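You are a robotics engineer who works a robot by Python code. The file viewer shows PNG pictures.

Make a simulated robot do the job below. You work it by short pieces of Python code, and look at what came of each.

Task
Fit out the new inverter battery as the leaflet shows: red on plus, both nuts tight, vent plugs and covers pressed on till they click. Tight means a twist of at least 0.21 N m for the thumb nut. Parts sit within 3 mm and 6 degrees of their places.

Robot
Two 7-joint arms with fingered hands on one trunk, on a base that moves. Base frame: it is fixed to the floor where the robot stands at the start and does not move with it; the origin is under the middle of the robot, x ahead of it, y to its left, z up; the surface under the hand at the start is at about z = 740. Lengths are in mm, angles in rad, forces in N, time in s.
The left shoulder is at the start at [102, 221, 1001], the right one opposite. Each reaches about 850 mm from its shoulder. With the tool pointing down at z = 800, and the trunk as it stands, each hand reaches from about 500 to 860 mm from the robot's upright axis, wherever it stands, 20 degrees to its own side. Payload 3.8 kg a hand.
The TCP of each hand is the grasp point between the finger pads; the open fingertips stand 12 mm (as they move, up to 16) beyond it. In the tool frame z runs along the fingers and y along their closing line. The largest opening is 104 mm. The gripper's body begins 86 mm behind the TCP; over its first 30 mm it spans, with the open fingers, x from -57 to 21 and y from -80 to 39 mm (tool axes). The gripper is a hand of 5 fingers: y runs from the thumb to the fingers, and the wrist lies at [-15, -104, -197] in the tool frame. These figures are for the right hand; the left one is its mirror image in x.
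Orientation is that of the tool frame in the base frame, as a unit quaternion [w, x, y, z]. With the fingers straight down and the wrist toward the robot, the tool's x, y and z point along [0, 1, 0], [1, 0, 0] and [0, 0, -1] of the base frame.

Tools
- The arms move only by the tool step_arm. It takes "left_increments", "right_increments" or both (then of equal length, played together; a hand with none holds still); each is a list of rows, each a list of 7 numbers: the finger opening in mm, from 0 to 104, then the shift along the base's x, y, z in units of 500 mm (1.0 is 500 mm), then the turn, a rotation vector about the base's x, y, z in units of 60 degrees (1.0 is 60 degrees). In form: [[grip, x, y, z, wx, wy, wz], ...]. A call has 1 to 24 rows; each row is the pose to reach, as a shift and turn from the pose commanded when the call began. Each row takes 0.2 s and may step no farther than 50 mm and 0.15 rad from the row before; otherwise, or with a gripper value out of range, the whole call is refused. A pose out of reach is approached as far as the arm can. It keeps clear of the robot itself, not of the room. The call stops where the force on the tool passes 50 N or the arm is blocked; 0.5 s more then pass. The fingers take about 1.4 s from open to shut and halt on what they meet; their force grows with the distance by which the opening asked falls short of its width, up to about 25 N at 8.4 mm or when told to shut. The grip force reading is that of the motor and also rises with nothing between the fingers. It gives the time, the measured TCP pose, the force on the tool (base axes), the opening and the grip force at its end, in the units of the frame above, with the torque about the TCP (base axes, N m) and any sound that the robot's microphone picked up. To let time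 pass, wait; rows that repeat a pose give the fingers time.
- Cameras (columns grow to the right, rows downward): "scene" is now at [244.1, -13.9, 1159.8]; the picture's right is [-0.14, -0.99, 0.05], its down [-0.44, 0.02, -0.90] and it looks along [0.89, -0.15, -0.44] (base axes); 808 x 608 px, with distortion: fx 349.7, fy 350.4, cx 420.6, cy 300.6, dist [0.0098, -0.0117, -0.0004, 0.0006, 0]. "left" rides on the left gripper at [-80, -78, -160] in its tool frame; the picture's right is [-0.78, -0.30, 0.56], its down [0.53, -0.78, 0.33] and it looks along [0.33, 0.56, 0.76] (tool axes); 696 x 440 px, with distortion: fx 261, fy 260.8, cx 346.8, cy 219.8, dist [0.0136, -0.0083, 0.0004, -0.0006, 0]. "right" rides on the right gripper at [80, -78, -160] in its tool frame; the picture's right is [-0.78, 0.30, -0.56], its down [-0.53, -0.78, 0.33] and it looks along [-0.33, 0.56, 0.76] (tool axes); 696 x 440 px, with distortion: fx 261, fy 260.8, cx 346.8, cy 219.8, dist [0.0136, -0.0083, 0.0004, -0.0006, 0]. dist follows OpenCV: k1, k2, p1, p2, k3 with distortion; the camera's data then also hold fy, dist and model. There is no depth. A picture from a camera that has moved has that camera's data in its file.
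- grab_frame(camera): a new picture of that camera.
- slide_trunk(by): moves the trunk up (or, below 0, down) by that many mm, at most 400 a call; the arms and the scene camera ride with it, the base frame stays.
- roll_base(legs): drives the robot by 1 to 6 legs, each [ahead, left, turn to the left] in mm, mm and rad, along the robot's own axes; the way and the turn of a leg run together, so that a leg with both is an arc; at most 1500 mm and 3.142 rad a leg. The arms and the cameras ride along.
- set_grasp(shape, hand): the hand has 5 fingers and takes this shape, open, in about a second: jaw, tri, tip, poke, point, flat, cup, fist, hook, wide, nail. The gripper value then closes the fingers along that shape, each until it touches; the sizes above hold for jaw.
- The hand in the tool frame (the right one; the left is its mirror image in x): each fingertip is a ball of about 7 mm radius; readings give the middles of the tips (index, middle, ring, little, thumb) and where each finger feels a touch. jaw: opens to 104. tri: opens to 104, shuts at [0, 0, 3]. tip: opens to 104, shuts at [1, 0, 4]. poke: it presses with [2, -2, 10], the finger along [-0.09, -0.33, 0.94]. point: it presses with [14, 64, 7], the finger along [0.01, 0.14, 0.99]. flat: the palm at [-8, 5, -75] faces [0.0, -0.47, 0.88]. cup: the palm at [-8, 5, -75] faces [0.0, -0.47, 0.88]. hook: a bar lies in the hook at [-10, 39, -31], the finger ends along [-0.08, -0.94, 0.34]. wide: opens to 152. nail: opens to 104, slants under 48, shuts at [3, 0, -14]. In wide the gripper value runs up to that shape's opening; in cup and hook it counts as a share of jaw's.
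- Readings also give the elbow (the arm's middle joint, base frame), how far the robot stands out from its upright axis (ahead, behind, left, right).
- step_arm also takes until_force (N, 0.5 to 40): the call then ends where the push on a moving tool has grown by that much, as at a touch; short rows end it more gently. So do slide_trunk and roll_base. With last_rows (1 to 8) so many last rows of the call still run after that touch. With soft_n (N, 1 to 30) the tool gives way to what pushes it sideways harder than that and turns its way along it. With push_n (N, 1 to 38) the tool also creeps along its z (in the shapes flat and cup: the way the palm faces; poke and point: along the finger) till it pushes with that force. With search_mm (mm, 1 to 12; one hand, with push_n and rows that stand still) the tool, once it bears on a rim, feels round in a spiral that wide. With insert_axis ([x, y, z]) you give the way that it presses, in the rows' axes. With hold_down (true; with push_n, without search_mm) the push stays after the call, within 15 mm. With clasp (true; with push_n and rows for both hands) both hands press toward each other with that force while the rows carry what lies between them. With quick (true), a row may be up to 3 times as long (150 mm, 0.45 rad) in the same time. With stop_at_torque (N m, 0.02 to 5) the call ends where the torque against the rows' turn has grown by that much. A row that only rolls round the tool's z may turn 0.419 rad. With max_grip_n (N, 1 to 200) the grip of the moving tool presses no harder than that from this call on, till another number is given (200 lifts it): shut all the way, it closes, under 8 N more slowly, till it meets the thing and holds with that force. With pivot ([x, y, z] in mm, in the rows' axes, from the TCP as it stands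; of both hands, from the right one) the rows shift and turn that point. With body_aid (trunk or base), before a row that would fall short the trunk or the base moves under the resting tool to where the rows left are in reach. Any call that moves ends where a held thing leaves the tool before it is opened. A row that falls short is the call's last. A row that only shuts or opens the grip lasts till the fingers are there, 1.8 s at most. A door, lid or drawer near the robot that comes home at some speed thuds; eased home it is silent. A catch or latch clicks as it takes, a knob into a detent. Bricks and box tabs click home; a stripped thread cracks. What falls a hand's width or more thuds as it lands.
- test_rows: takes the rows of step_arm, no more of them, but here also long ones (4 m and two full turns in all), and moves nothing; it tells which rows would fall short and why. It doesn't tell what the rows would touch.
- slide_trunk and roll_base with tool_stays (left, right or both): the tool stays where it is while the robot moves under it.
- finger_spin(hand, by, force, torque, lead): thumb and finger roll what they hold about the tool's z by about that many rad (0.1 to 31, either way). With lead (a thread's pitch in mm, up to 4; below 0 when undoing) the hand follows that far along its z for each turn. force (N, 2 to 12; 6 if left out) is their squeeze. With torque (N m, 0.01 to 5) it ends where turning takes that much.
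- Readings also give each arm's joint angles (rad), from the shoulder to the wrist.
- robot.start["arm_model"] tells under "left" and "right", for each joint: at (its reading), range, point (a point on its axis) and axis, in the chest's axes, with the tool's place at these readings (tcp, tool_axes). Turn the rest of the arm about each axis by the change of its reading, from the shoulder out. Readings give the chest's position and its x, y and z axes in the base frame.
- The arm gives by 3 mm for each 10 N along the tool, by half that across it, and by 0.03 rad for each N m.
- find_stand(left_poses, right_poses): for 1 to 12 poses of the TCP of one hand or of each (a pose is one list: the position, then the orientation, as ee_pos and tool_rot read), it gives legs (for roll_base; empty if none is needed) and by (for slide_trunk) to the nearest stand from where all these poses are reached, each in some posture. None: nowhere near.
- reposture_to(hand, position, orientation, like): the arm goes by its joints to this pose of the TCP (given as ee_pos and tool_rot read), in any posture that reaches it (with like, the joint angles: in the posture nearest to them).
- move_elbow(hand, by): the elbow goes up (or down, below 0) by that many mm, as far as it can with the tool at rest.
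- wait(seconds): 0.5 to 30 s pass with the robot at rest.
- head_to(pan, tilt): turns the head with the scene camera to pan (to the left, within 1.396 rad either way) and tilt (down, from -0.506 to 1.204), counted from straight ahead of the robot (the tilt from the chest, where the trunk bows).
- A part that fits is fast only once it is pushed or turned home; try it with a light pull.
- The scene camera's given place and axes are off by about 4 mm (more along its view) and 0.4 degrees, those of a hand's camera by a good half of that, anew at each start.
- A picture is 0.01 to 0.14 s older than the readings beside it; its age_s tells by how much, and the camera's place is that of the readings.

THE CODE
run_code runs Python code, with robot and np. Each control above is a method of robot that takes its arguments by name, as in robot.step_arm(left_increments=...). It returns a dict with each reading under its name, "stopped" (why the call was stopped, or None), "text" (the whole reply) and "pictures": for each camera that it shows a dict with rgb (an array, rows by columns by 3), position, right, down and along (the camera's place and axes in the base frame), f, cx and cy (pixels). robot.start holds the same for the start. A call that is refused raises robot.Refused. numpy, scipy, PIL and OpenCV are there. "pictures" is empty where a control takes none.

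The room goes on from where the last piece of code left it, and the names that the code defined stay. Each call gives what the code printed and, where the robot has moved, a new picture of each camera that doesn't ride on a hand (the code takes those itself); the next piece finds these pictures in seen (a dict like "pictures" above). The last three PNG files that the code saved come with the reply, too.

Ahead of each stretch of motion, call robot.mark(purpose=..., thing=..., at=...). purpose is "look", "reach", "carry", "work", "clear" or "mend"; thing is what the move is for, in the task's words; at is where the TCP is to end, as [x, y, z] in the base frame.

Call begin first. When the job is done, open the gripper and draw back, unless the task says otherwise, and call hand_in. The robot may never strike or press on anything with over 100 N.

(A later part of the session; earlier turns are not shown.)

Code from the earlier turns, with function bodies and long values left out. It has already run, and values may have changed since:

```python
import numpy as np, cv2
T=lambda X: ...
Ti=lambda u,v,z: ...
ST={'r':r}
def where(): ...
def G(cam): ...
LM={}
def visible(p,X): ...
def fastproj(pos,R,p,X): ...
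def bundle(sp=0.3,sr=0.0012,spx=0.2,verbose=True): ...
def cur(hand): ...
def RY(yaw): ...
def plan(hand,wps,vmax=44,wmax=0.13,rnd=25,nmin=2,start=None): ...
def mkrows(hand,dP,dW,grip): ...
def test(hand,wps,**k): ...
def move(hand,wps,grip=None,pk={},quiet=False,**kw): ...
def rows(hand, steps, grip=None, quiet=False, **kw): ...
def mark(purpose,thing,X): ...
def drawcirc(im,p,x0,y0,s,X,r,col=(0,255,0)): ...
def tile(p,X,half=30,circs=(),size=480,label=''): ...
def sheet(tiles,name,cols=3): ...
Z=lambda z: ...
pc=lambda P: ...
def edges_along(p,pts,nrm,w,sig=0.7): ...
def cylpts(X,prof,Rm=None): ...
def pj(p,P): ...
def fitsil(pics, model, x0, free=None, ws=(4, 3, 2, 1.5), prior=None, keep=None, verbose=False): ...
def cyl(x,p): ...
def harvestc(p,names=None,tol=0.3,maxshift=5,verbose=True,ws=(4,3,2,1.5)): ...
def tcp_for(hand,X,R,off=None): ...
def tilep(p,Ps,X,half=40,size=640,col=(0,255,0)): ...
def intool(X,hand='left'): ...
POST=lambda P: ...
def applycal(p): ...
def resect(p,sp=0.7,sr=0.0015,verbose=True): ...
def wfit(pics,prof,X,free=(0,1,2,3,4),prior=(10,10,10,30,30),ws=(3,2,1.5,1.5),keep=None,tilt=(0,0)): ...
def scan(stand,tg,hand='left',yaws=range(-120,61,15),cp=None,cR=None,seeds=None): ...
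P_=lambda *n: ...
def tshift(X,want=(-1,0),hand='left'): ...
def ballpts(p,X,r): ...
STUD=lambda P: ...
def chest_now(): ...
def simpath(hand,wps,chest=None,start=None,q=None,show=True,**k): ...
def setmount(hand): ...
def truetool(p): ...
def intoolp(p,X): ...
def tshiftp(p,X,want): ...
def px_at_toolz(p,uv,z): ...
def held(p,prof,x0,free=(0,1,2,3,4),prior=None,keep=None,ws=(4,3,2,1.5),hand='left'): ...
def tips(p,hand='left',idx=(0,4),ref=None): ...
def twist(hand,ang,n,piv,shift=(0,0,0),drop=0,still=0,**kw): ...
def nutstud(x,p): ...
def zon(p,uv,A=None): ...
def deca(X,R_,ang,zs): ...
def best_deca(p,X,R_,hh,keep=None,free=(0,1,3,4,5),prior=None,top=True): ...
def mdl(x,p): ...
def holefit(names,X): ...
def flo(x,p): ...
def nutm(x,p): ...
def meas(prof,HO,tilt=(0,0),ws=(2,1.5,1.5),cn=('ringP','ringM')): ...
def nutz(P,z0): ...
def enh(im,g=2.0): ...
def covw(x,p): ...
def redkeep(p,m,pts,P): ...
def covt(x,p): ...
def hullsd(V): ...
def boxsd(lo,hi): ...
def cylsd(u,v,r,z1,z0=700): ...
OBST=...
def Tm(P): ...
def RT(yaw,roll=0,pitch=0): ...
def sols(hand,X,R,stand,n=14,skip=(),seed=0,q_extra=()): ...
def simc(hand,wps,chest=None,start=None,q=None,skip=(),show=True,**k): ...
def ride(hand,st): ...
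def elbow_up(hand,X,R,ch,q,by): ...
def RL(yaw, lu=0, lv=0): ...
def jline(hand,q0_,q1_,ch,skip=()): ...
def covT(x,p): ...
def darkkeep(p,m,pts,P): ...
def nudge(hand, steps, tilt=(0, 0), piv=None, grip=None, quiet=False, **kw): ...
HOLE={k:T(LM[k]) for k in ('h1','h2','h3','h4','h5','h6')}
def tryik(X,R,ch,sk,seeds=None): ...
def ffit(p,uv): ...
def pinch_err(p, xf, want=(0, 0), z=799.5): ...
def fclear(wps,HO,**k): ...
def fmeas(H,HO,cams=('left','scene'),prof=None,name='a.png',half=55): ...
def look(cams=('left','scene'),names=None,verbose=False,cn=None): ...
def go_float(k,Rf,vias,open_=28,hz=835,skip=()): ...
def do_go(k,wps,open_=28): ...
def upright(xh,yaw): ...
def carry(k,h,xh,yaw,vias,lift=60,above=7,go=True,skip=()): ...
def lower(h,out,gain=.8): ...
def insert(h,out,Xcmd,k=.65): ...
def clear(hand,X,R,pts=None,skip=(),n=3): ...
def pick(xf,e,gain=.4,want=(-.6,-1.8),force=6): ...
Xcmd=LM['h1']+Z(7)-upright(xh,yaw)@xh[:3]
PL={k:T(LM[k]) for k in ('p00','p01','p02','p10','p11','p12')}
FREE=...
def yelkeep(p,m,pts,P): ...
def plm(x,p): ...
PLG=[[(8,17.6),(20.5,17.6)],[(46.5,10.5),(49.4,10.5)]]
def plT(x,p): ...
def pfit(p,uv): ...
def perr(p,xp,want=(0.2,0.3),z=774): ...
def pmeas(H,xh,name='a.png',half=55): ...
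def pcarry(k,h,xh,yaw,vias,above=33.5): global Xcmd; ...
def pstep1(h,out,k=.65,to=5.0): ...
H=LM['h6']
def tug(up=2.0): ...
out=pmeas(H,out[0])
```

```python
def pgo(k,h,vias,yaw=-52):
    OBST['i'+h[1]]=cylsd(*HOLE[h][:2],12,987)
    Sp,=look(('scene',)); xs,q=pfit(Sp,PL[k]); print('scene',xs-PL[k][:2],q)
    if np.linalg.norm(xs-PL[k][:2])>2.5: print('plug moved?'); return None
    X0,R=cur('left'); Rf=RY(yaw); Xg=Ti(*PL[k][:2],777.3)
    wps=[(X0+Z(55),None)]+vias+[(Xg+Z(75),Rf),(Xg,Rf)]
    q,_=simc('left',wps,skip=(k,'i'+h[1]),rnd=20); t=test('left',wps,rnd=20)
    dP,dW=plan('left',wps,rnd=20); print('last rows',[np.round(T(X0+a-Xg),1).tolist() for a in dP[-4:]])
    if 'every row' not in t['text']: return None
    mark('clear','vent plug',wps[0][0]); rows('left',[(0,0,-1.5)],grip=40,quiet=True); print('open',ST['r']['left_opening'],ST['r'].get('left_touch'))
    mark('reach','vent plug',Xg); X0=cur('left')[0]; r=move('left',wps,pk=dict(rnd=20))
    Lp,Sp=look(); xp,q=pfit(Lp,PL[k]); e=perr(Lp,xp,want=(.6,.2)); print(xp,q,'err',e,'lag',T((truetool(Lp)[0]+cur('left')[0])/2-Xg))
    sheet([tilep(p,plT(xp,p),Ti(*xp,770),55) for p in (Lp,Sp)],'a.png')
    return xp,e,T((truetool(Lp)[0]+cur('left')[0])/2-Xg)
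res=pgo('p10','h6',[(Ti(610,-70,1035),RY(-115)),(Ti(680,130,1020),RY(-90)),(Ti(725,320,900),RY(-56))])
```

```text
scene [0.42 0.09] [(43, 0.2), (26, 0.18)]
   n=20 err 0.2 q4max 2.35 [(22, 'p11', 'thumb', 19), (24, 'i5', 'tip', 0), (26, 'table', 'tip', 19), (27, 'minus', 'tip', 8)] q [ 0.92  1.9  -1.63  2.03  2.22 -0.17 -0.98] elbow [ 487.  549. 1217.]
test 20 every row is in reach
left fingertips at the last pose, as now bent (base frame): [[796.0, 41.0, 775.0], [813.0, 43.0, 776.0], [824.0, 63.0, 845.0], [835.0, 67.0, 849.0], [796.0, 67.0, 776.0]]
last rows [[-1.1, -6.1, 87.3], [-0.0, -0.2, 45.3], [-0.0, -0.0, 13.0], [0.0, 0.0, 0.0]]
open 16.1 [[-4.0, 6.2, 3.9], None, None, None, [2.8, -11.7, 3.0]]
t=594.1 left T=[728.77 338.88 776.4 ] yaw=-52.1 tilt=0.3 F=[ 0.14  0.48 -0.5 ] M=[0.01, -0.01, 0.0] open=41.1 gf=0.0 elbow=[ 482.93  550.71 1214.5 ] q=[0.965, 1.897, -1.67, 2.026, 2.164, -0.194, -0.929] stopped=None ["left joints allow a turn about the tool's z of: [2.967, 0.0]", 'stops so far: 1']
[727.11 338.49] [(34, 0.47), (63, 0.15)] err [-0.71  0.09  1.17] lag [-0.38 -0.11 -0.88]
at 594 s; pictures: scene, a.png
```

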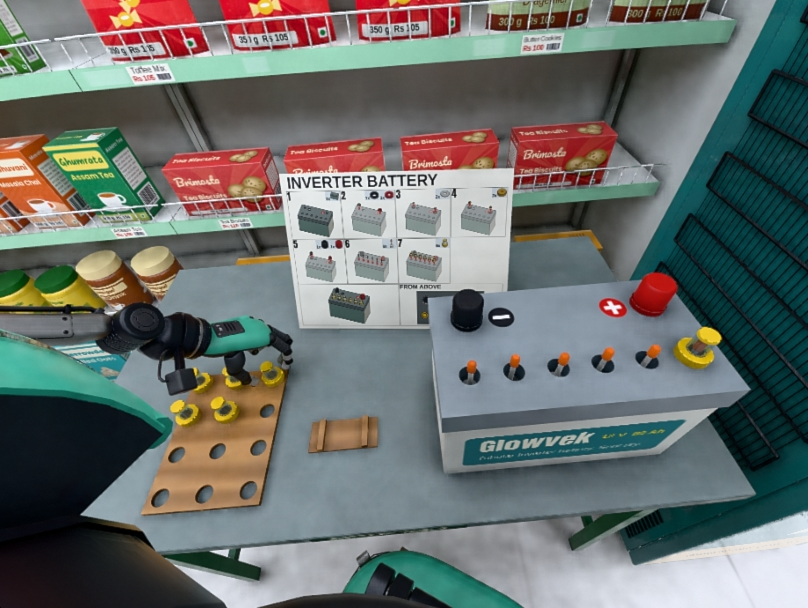

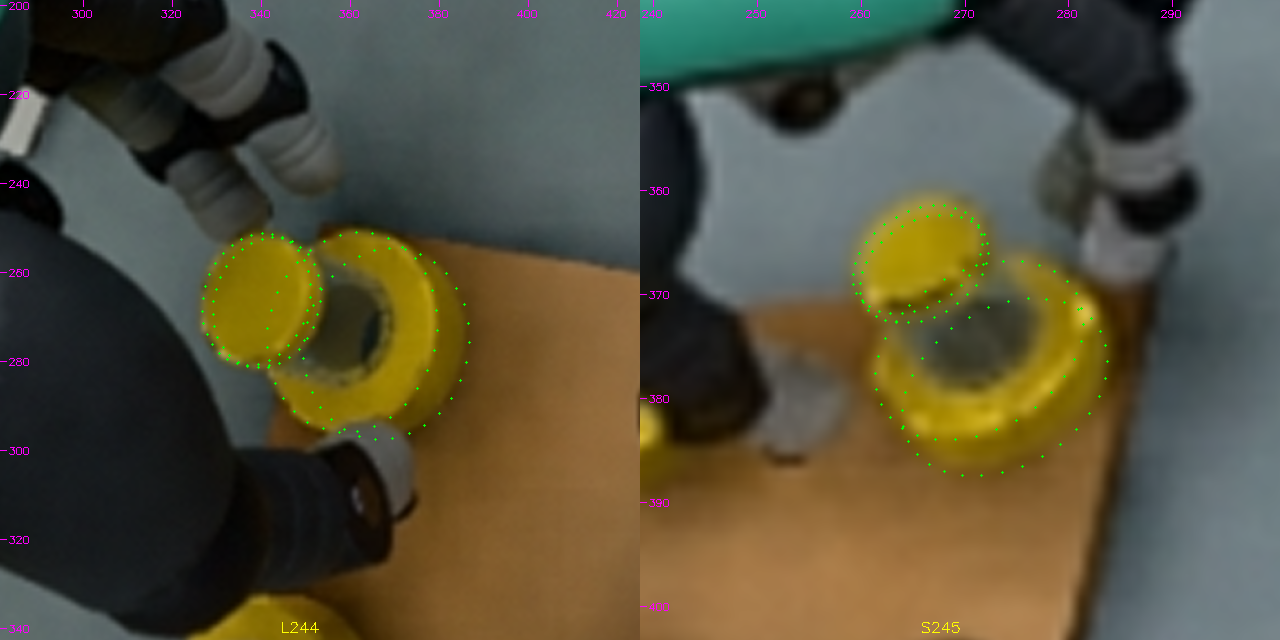

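```python
def pcheck(hs,pics=None):
    pics=pics or look(('scene',))
    for h in hs:
        x,q,Ps=wfit(pics,PLG,LM[h]-Z(8),free=(0,1,2),prior=(1.0,1.0,10,1,1),keep=yelkeep); print(h,x[:3]-T(LM[h]),q)
pcheck(['h6'])
def pclose(res):
    xp,e,lag=res; e=e+.5*lag
    r=rows('left',[(e[0]*.8,e[1]*.8,0)]*4,grip=0,max_grip_n=14)
    Lp,Sp=look(); Xt,Rt=truetool(Lp); b=Rt.T@(Ti(*xp,740)-Xt); b[2]=(b[2]+cur('left')[0][2]-740)/2
    xh,q,Ps=held(Lp,PLG,np.r_[b,0,0],free=(0,1,3,4),prior=[10,10,1,8,8],keep=yelkeep); print('held',xh,q)
    sheet([tilep(p,Ps,Ti(*xp,770),55) for p in (Lp,Sp)],'a.png'); return xh
xh=pclose(res)
```

```text
h6 [ 0.84 -1.35 -9.93] [(70, 0.1), (52, 0.35)]
t=596.4 left T=[727.27 337.22 777.8 ] yaw=-52.1 tilt=0.2 F=[-0.04  0.09  0.7 ] M=[-0.02, 0.01, -0.04] open=14.7 gf=9.7 elbow=[ 482.93  550.71 1214.5 ] q=[0.963, 1.901, -1.669, 2.032, 2.162, -0.19, -0.925] stopped=None ["left joints allow a turn about the tool's z of: [2.967, 0.0]", 'stops so far: 1']
    left_touch [[-4.1, 9.3, 4.3], [6.7, 10.5, 4.8], None, None, [0.9, -8.4, 3.0]]
held [ 3.21  3.64 37.52 -2.13  1.33] [(9, 0.16), (72, 0.14)]
at 596 s; pictures: scene, a.png
```

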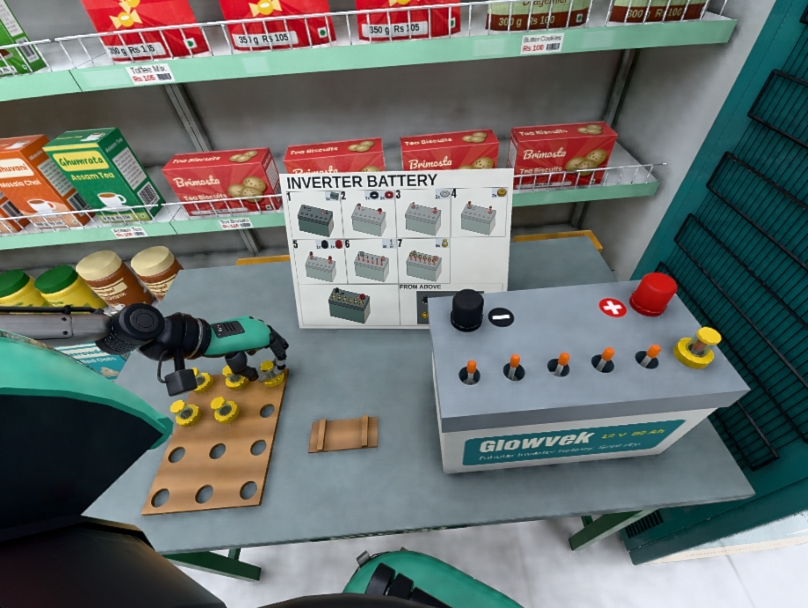

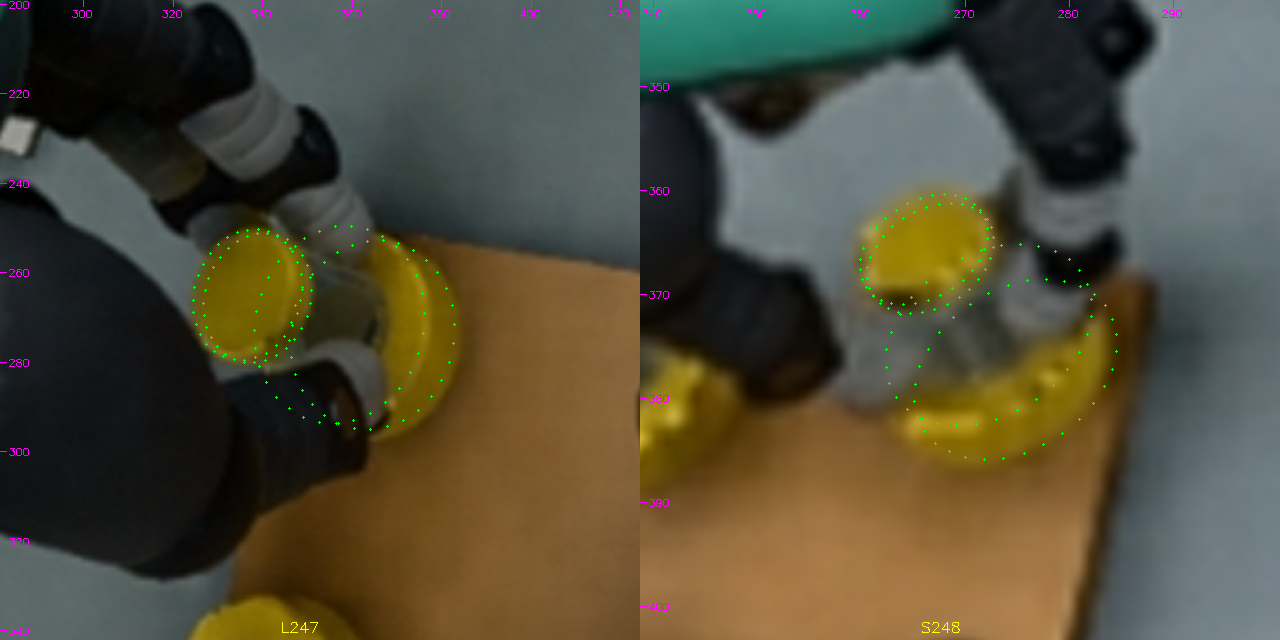

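```python
xh=np.array([2.2,2.0,36.5,-1,0])
out=pcarry('p10','h5',xh,-130,[(Ti(715,230,960),RY(-75)),(Ti(665,95,1045),RY(-100)),(Ti(600,-50,1045),RY(-118))])
```

```text
n=18 err 0.1 q4max 2.30 [(22, 'i6', 'tip', 17), (27, 'p11', 'tip', 0), (38, 'p01', 'thumb', 0), (41, 'i4', 'tip', 17)] q [ 1.36  0.25 -1.06  1.57  1.57 -1.44 -0.55] elbow [ 661.  183. 1094.]
   held part [(9, 'i5', 17), (23, 'table', 0), (29, 'i6', 17), (29, 'minus', 10), (32, 'i4', 15)]
test 19 every row is in reach
left fingertips at the last pose, as now bent (base frame): [[460.0, -387.0, 964.0], [467.0, -403.0, 964.0], [492.0, -408.0, 1030.0], [498.0, -416.0, 1036.0], [487.0, -381.0, 967.0]]
t=600.5 left T=[ 583.22 -189.84 1012.6 ] yaw=-130.0 tilt=0.9 F=[-0.08 -0.35  0.3 ] M=[0.04, -0.01, -0.03] open=11.6 gf=9.8 elbow=[ 661.61  187.12 1099.8 ] q=[1.372, 0.265, -1.082, 1.571, 1.59, -1.428, -0.555] stopped=None ["left joints allow a turn about the tool's z of: [1.745, -3.491]", 'stops so far: 1']
    left_touch [[-4.1, 8.7, 3.7], [6.7, 10.1, 4.4], None, None, [2.2, -9.4, 2.8]]
hand [ 2.55  1.3  36.5  -0.53 -0.02] [(45, 0.09), (65, 0.14)] at [ 0.19  1.82 32.41] tilt [ 0.64 -0.05]
both [ 0.25  1.68 32.19] [ 0.79 -0.22] [(45, 0.1), (65, 0.18), (42, 0.25), (55, 0.2)] tool [ 2.68  1.37 36.71]
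at 600 s; pictures: scene, a.png
```

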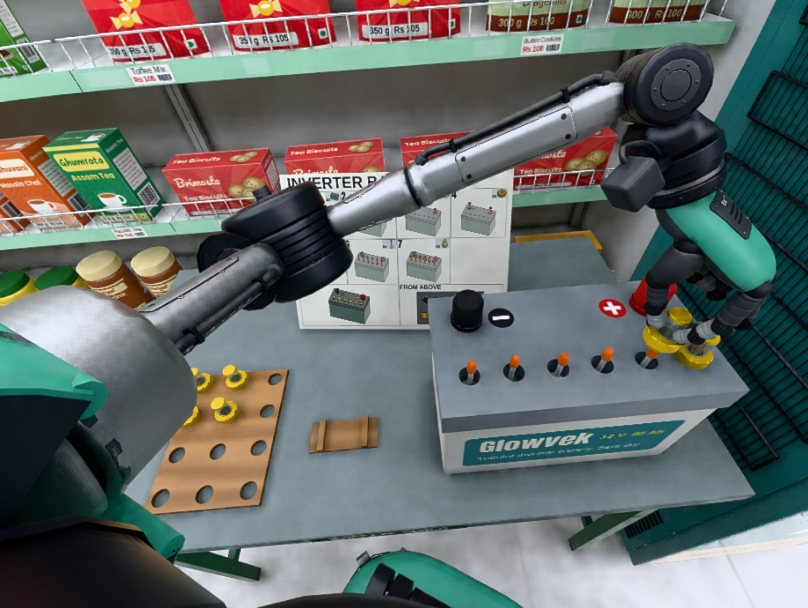

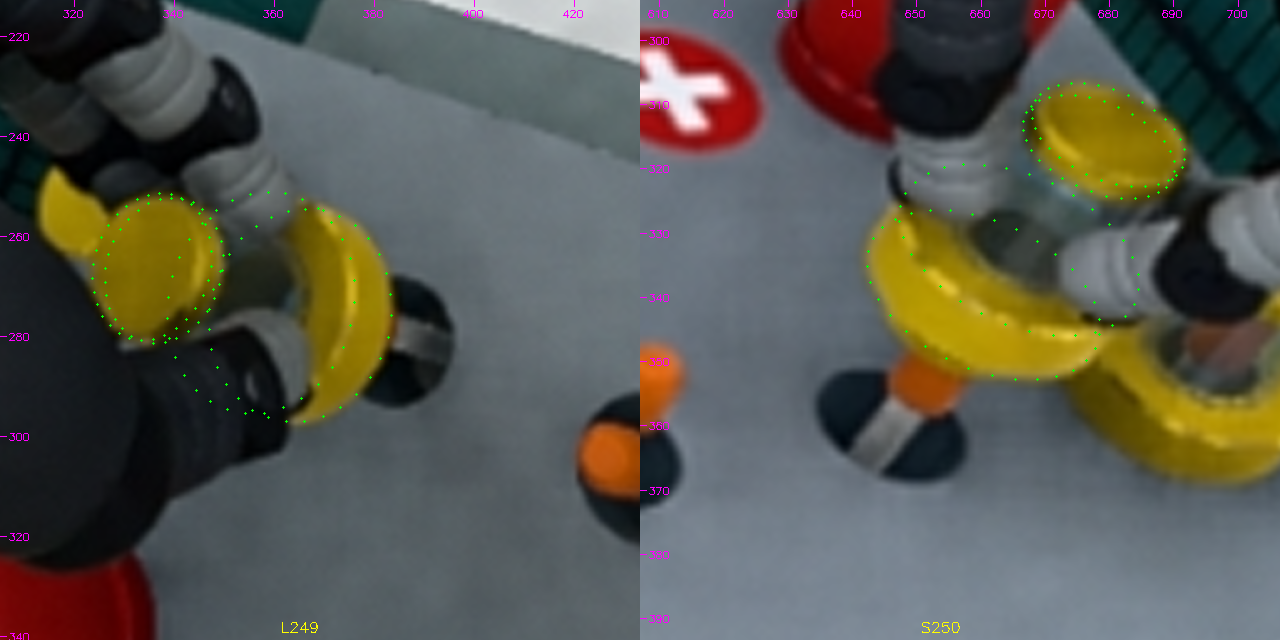

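```python
print(clear('left',Xcmd-Z(41),cur('left')[1],skip=('batt','i5')))
def ppress(h,out):
    H=LM[h]; xh,e,xw,Lp,Sp=out; em=(e+2*(xw[:3]-T(H)))/3
    if np.hypot(em[0],em[1])>2.0: print('NOT PRESSED',em); return False,out
    D=em[2]+8; mark('work','vent plug',cur('left')[0]-Z(D))
    r=rows('left',[(-em[0]*.8,-em[1]*.8,-z) for z in (1.5,D*.4,D*.65,D*.85,D,D+2,D+4)],until_force=6)
    snap='snap' in r['text'] or 'click' in r['text']
    if snap: tug(3.0)
    out=pmeas(H,xh); return snap,out
out=pstep1('h5',out,to=4)
ok,out=ppress('h5',out)
```

```text
[(6, 'i6', 'fing'), (20, 'i4', 'tip'), (34, 'plus', 'fing')]
err [ 0.23  1.73 32.26] lag [-0.29  1.47 -1.33]
t=601.8 left T=[ 584.2  -190.43  984.9 ] yaw=-129.9 tilt=0.8 F=[-0.3  -0.33 -0.2 ] M=[0.01, 0.0, -0.03] open=10.9 gf=9.8 elbow=[ 658.27  191.29 1081.7 ] q=[1.321, 0.276, -1.105, 1.574, 1.555, -1.389, -0.583] stopped=None ["left joints allow a turn about the tool's z of: [1.745, -3.491]", 'stops so far: 1']
    left_touch [[-3.5, 8.1, 3.7], [7.1, 10.9, 3.4], None, None, [1.6, -9.8, 2.8]]
hand [ 3.17  1.42 36.5  -0.95  0.99] [(43, 0.11), (68, 0.26)] at [1.67 0.51 3.42] tilt [-0.41 -0.55]
both [1.69 0.14 2.6 ] [-0.14 -0.6 ] [(43, 0.12), (67, 0.3), (47, 0.2), (53, 0.11)] tool [ 3.42  1.71 37.32]
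t=603.7 left T=[ 581.72 -190.96  972.3 ] yaw=-129.7 tilt=0.9 F=[0.64 1.11 3.3 ] M=[-0.02, 0.0, 0.01] open=12.6 gf=13.9 elbow=[ 653.95  191.65 1077.1 ] q=[1.299, 0.278, -1.117, 1.58, 1.538, -1.368, -0.59] stopped=None ["left joints allow a turn about the tool's z of: [1.92, -3.491]", 'heard: snap', 'stops so far: 1']
    left_touch [[-4.1, 7.1, 2.5], [5.9, 9.5, 6.0], None, None, [1.1, -10.4, 3.9]]
tug: rose -1.2 ['left_mean force: [2.13, 0.25, -1.64]'] None
hand [ 4.1   1.4  36.5  -1.71  2.36] [(41, 0.05), (64, 0.22)] at [ 0.48 -0.36 -8.25] tilt [-1.93 -1.18]
both [ 0.66 -0.69 -8.74] [-1.85 -1.47] [(43, 0.11), (63, 0.28), (43, 0.26), (52, 0.09)] tool [ 4.45  1.56 36.98]
at 605 s; pictures: scene, b.png, a.png
```

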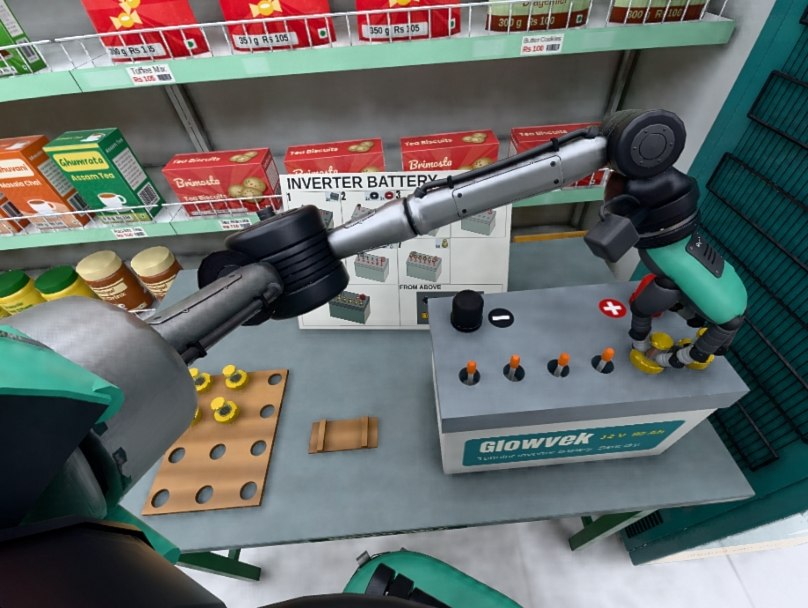

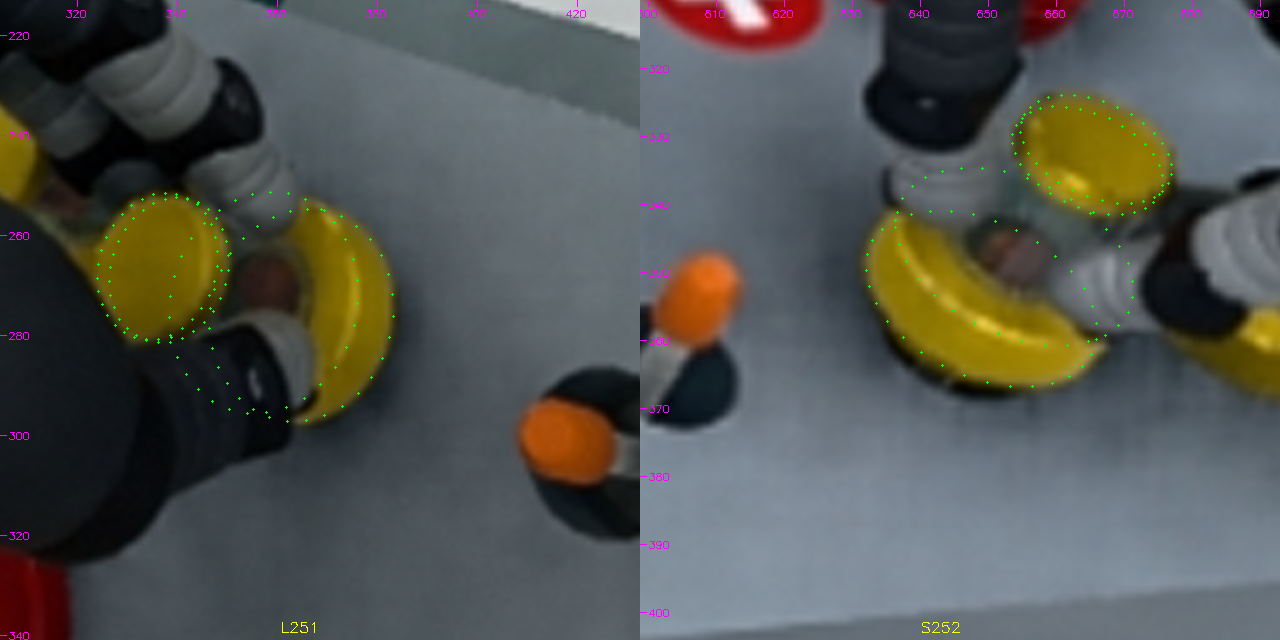

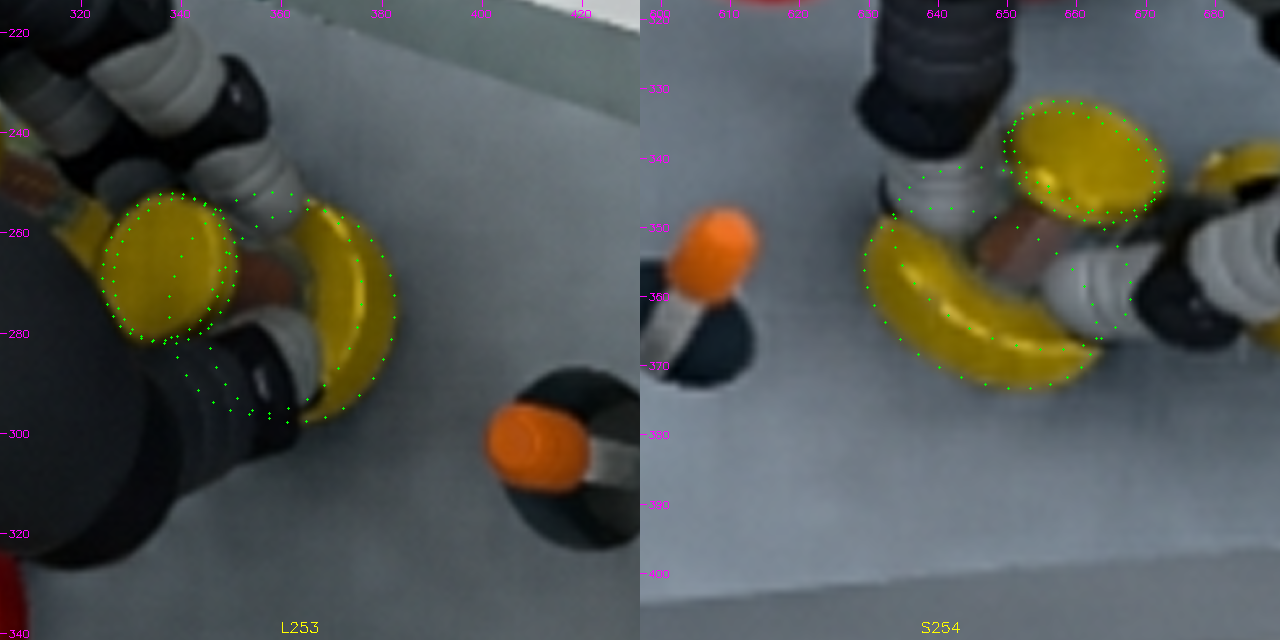

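```python
def pgo(k,h,vias,yaw=-52):
    OBST['i'+h[1]]=cylsd(*HOLE[h][:2],12,987)
    Sp,=look(('scene',)); xs,q=pfit(Sp,PL[k]); print('scene',xs-PL[k][:2],q)
    if q[1][0]>15 and np.linalg.norm(xs-PL[k][:2])>2.5: print('plug moved?'); return None
    X0,R=cur('left'); Rf=RY(yaw); Xg=Ti(*PL[k][:2],777.3)
    wps=[(X0+Z(55),None)]+vias+[(Xg+Z(75),Rf),(Xg,Rf)]
    q,_=simc('left',wps,skip=(k,'i'+h[1]),rnd=20); t=test('left',wps,rnd=20)
    if 'every row' not in t['text']: return None
    mark('clear','vent plug',wps[0][0]); rows('left',[(0,0,-1),(0,0,-1)],grip=38,quiet=True); print('open',ST['r']['left_opening'],ST['r'].get('left_touch'))
    mark('reach','vent plug',Xg); r=move('left',wps,pk=dict(rnd=20))
    Lp,Sp=look(); xp,q=pfit(Lp,PL[k]); e=perr(Lp,xp,want=(1.2,.2)); lag=T((truetool(Lp)[0]+cur('left')[0])/2-Xg); print(xp,q,'err',e,'lag',lag)
    sheet([tilep(p,plT(xp,p),Ti(*xp,770),55) for p in (Lp,Sp)],'b.png')
    if r['stopped'] or np.hypot(e[0],e[1])>3.5: print('CHECK'); return None
    return xp,e,lag*0
res=pgo('p01','h5',[(Ti(610,-40,1035),RY(-115)),(Ti(670,140,1020),RY(-90)),(Ti(675,380,900),RY(-58))])
if res: xh=pclose(res)
```

```text
scene [0.38 0.49] [(46, 0.22), (34, 0.32)]
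   n=20 err 0.1 q4max 2.42 [(11, 'i6', 'tip', 0), (17, 'p11', 'fing', 19), (22, 'p02', 'thumb', 19), (23, 'i4', 'tip', 0)] q [ 1.27  2.15 -2.02  2.07  2.39 -0.32 -1.38] elbow [ 402.  565. 1216.]
test 20 every row is in reach
left fingertips at the last pose, as now bent (base frame): [[760.0, 123.0, 776.0], [778.0, 125.0, 776.0], [788.0, 146.0, 845.0], [799.0, 151.0, 850.0], [761.0, 148.0, 776.0]]
open 21.6 None
t=610.2 left T=[668.41 404.92 775.8 ] yaw=-52.4 tilt=0.3 F=[-0.88 -0.23  0.  ] M=[0.03, 0.01, 0.0] open=36.8 gf=0.1 elbow=[ 398.19  568.15 1211.1 ] q=[1.323, 2.155, -2.053, 2.058, 2.306, -0.339, -1.316] stopped=None ["left joints allow a turn about the tool's z of: [2.967, -0.873]", 'stops so far: 1']
[666.28 403.04] [(27, 0.27), (34, 0.57)] err [-2.05 -1.22  0.18] lag [ 1.12  0.64 -0.69]
t=611.5 left T=[665.53 402.94 776.2 ] yaw=-52.4 tilt=0.3 F=[0.14 0.48 0.4 ] M=[-0.01, -0.04, -0.03] open=15.0 gf=3.2 elbow=[ 394.29  564.38 1212.1 ] q=[1.319, 2.157, -2.053, 2.063, 2.304, -0.333, -1.314] stopped=None ["left joints allow a turn about the tool's z of: [2.967, -0.873]", 'stops so far: 1']
    left_touch [None, [6.3, 7.9, 3.8], None, None, [0.5, -11.3, 3.2]]
held [ 1.19  0.66 36.7  -0.95  0.85] [(20, 0.15), (50, 0.17)]
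at 611 s; pictures: scene, b.png, a.png
```

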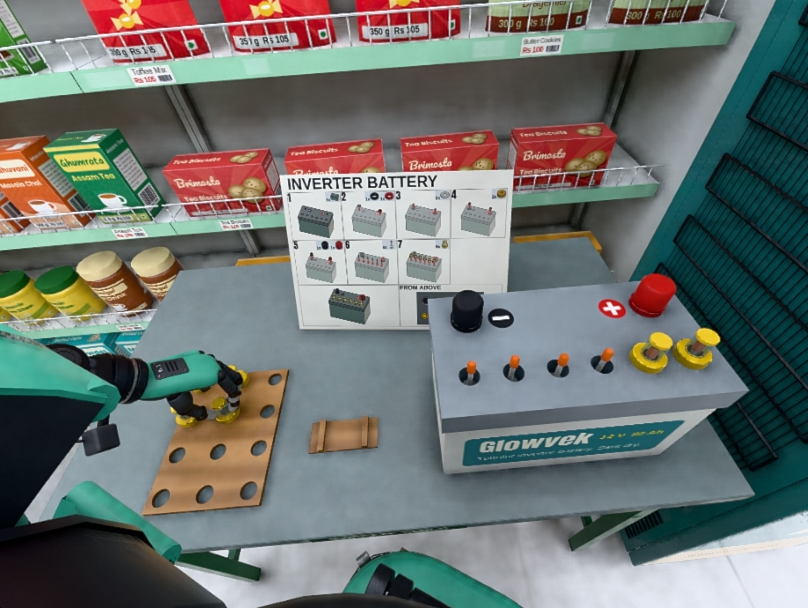

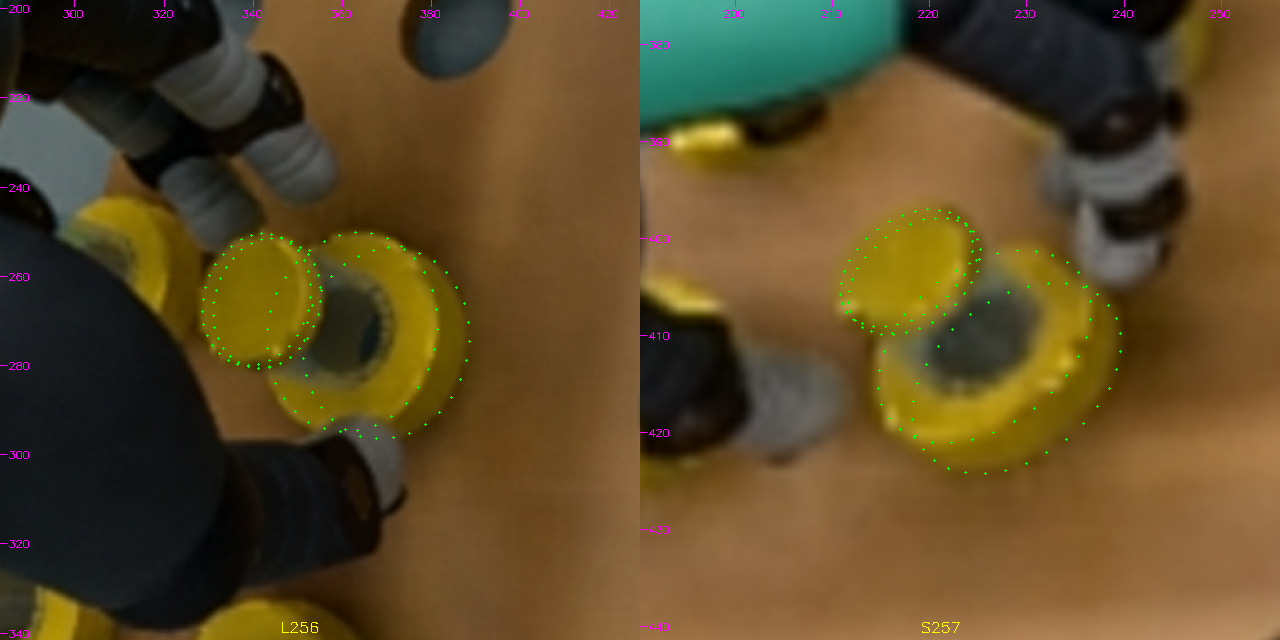

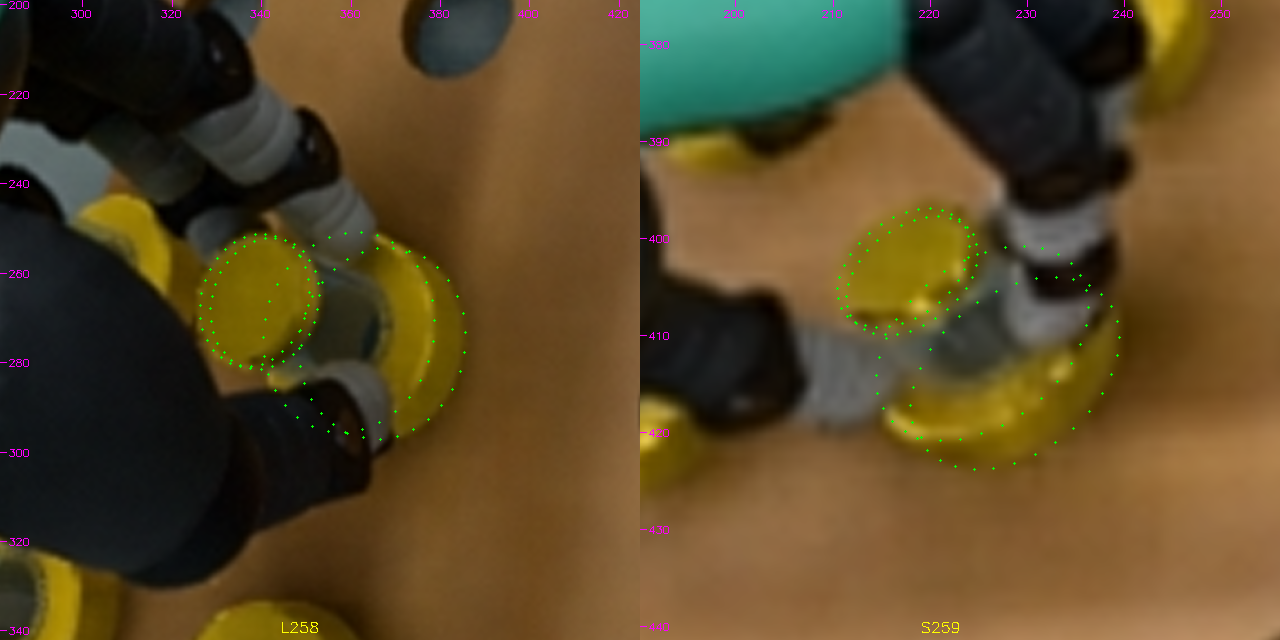

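```python
r=rows('left',[(0,0,0)]*2)
if r['left_grip_force']>7:
    xh=np.array([1.8,0.6,36.5,-.8,0.3])
    out=pcarry('p01','h4',xh,-130,[(Ti(685,260,950),RY(-75)),(Ti(665,100,1045),RY(-103)),(Ti(600,-30,1045),RY(-122))])
```

```text
t=612.4 left T=[665.58 403.07 776.  ] yaw=-52.4 tilt=0.3 F=[ 0.2  -0.24 -0.6 ] M=[0.01, 0.01, 0.0] open=13.3 gf=9.8 elbow=[ 394.29  564.38 1212.1 ] q=[1.319, 2.157, -2.054, 2.063, 2.304, -0.332, -1.314] stopped=None ["left joints allow a turn about the tool's z of: [2.967, -0.873]", 'stops so far: 1']
    left_touch [[-5.6, 8.5, 4.4], [6.4, 8.9, 4.2], None, None, [-0.1, -9.7, 2.6]]
   n=18 err 0.1 q4max 2.36 [(21, 'i5', 'tip', 17), (21, 'p11', 'tip', 0), (26, 'p02', 'tip', 0), (41, 'i3', 'tip', 17)] q [ 1.32  0.42 -1.04  1.76  1.62 -1.45 -0.53] elbow [ 669.  232. 1088.]
   held part [(9, 'i4', 17), (21, 'table', 0), (29, 'i5', 17), (31, 'minus', 12), (33, 'i3', 15)]
test 19 every row is in reach
left fingertips at the last pose, as now bent (base frame): [[479.0, -339.0, 965.0], [485.0, -357.0, 965.0], [510.0, -362.0, 1031.0], [515.0, -372.0, 1036.0], [506.0, -335.0, 966.0]]
t=616.5 left T=[ 583.04 -141.54 1012.9 ] yaw=-129.7 tilt=0.8 F=[-0.07 -1.21  0.1 ] M=[-0.01, -0.02, 0.02] open=12.4 gf=9.9 elbow=[ 671.49  233.53 1090.3 ] q=[1.323, 0.419, -1.042, 1.763, 1.623, -1.438, -0.517] stopped=None ["left joints allow a turn about the tool's z of: [2.443, -3.84]", 'stops so far: 1']
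    left_touch [[-3.9, 6.7, 4.0], [6.8, 8.7, 4.1], None, None, [1.2, -9.6, 2.6]]
hand [ 2.89  0.36 36.5   0.72  0.08] [(42, 0.11), (64, 0.13)] at [ 0.47 -0.86 32.79] tilt [ 1.33 -0.65]
both [ 0.47 -0.3  34.45] [ 0.76 -0.88] [(40, 0.1), (64, 0.14), (42, 0.17), (52, 0.3)] tool [ 2.52 -0.09 34.85]
at 616 s; pictures: scene, a.png
```

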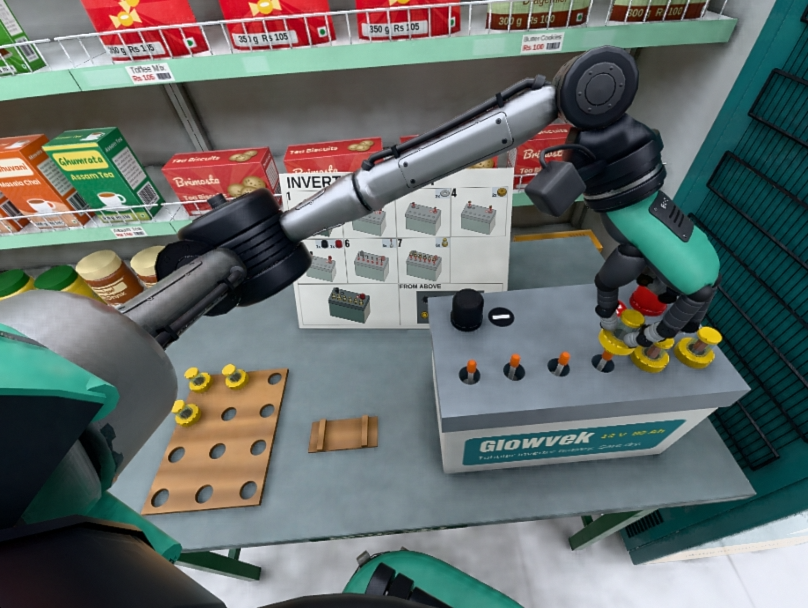

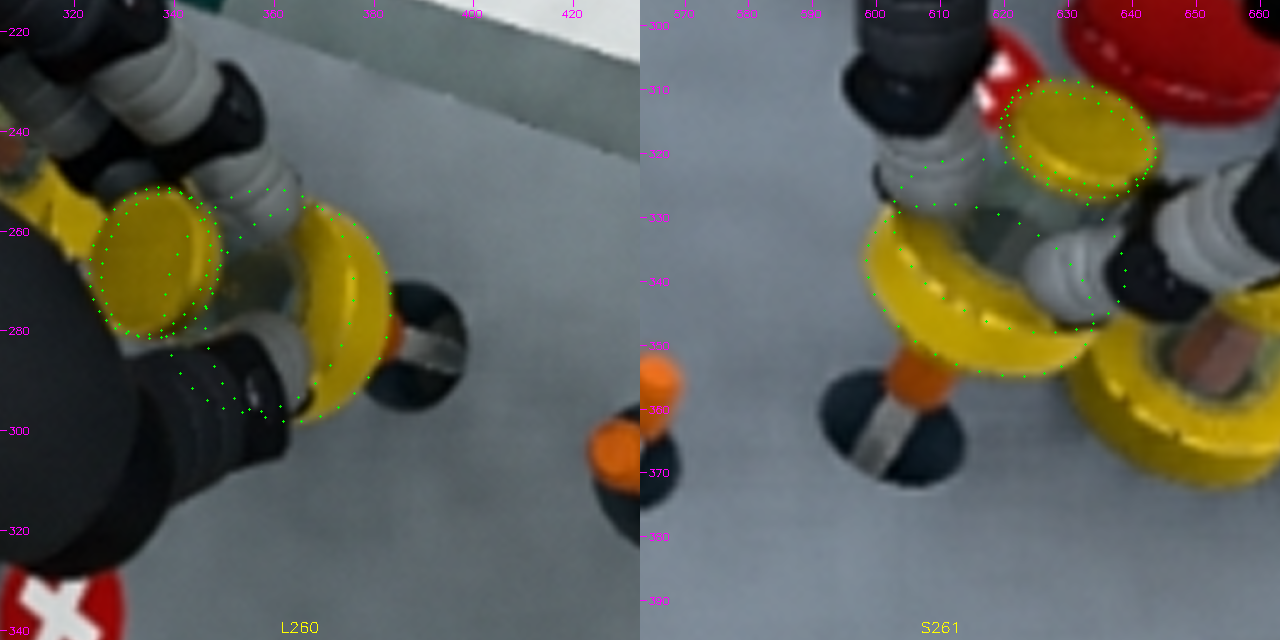

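```python
out=pstep1('h4',out,to=4)
ok,out=ppress('h4',out)
```

```text
err [ 0.47 -0.49 33.9 ] lag [-0.3  -0.52 -0.97]
t=617.6 left T=[ 583.4  -141.08  984.  ] yaw=-129.6 tilt=0.4 F=[ 0.25 -1.19 -1.2 ] M=[0.0, 0.0, -0.03] open=13.0 gf=9.6 elbow=[ 667.44  243.44 1077.5 ] q=[1.269, 0.447, -1.077, 1.772, 1.599, -1.381, -0.559] stopped=None ["left joints allow a turn about the tool's z of: [2.443, -3.316]", 'stops so far: 1']
    left_touch [[-4.5, 7.7, 3.6], [6.8, 8.0, 3.9], None, None, [2.8, -10.1, 3.5]]
hand [ 3.16 -0.02 36.5   0.96  0.06] [(42, 0.09), (68, 0.25)] at [ 1.64 -0.36  4.95] tilt [ 0.9 -0.3]
both [ 1.81 -0.29  4.96] [ 0.95 -0.58] [(42, 0.09), (68, 0.27), (44, 0.16), (52, 0.16)] tool [ 3.25 -0.18 36.49]
t=620.0 left T=[ 581.93 -140.89  969.9 ] yaw=-129.6 tilt=0.4 F=[0.29 0.65 3.1 ] M=[-0.05, 0.02, 0.03] open=12.7 gf=13.8 elbow=[ 666.4   243.35 1072.2 ] q=[1.243, 0.452, -1.087, 1.78, 1.576, -1.361, -0.567] stopped=stopped in row 7 (left hand): the force on the tool changed by as much as was asked; the commanded pose now lies on the row's line, as far along as the tool got ["left joints allow a turn about the tool's z of: [2.443, -3.316]", 'heard: snap', 'stops so far: 1', "stopped in row 7 (left hand): the force on the tool changed by as much as was asked; the commanded pose now lies on the row's line, as far along as the tool got"]
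    left_touch [[-5.0, 7.2, 2.5], [6.1, 9.1, 4.7], None, None, [2.1, -11.6, 2.1]]
tug: rose 0.4 ['left_mean force: [0.38, 1.56, -4.18]'] None
hand [ 3.91  1.25 36.5  -1.16  2.09] [(41, 0.09), (63, 0.16)] at [ 0.25 -1.1  -9.39] tilt [-2.1  -0.47]
both [ 0.44 -0.93 -8.99] [-2.07 -0.82] [(40, 0.09), (65, 0.18), (41, 0.21), (51, 0.22)] tool [ 3.95  1.   36.1 ]
at 621 s; pictures: scene, b.png, a.png
```

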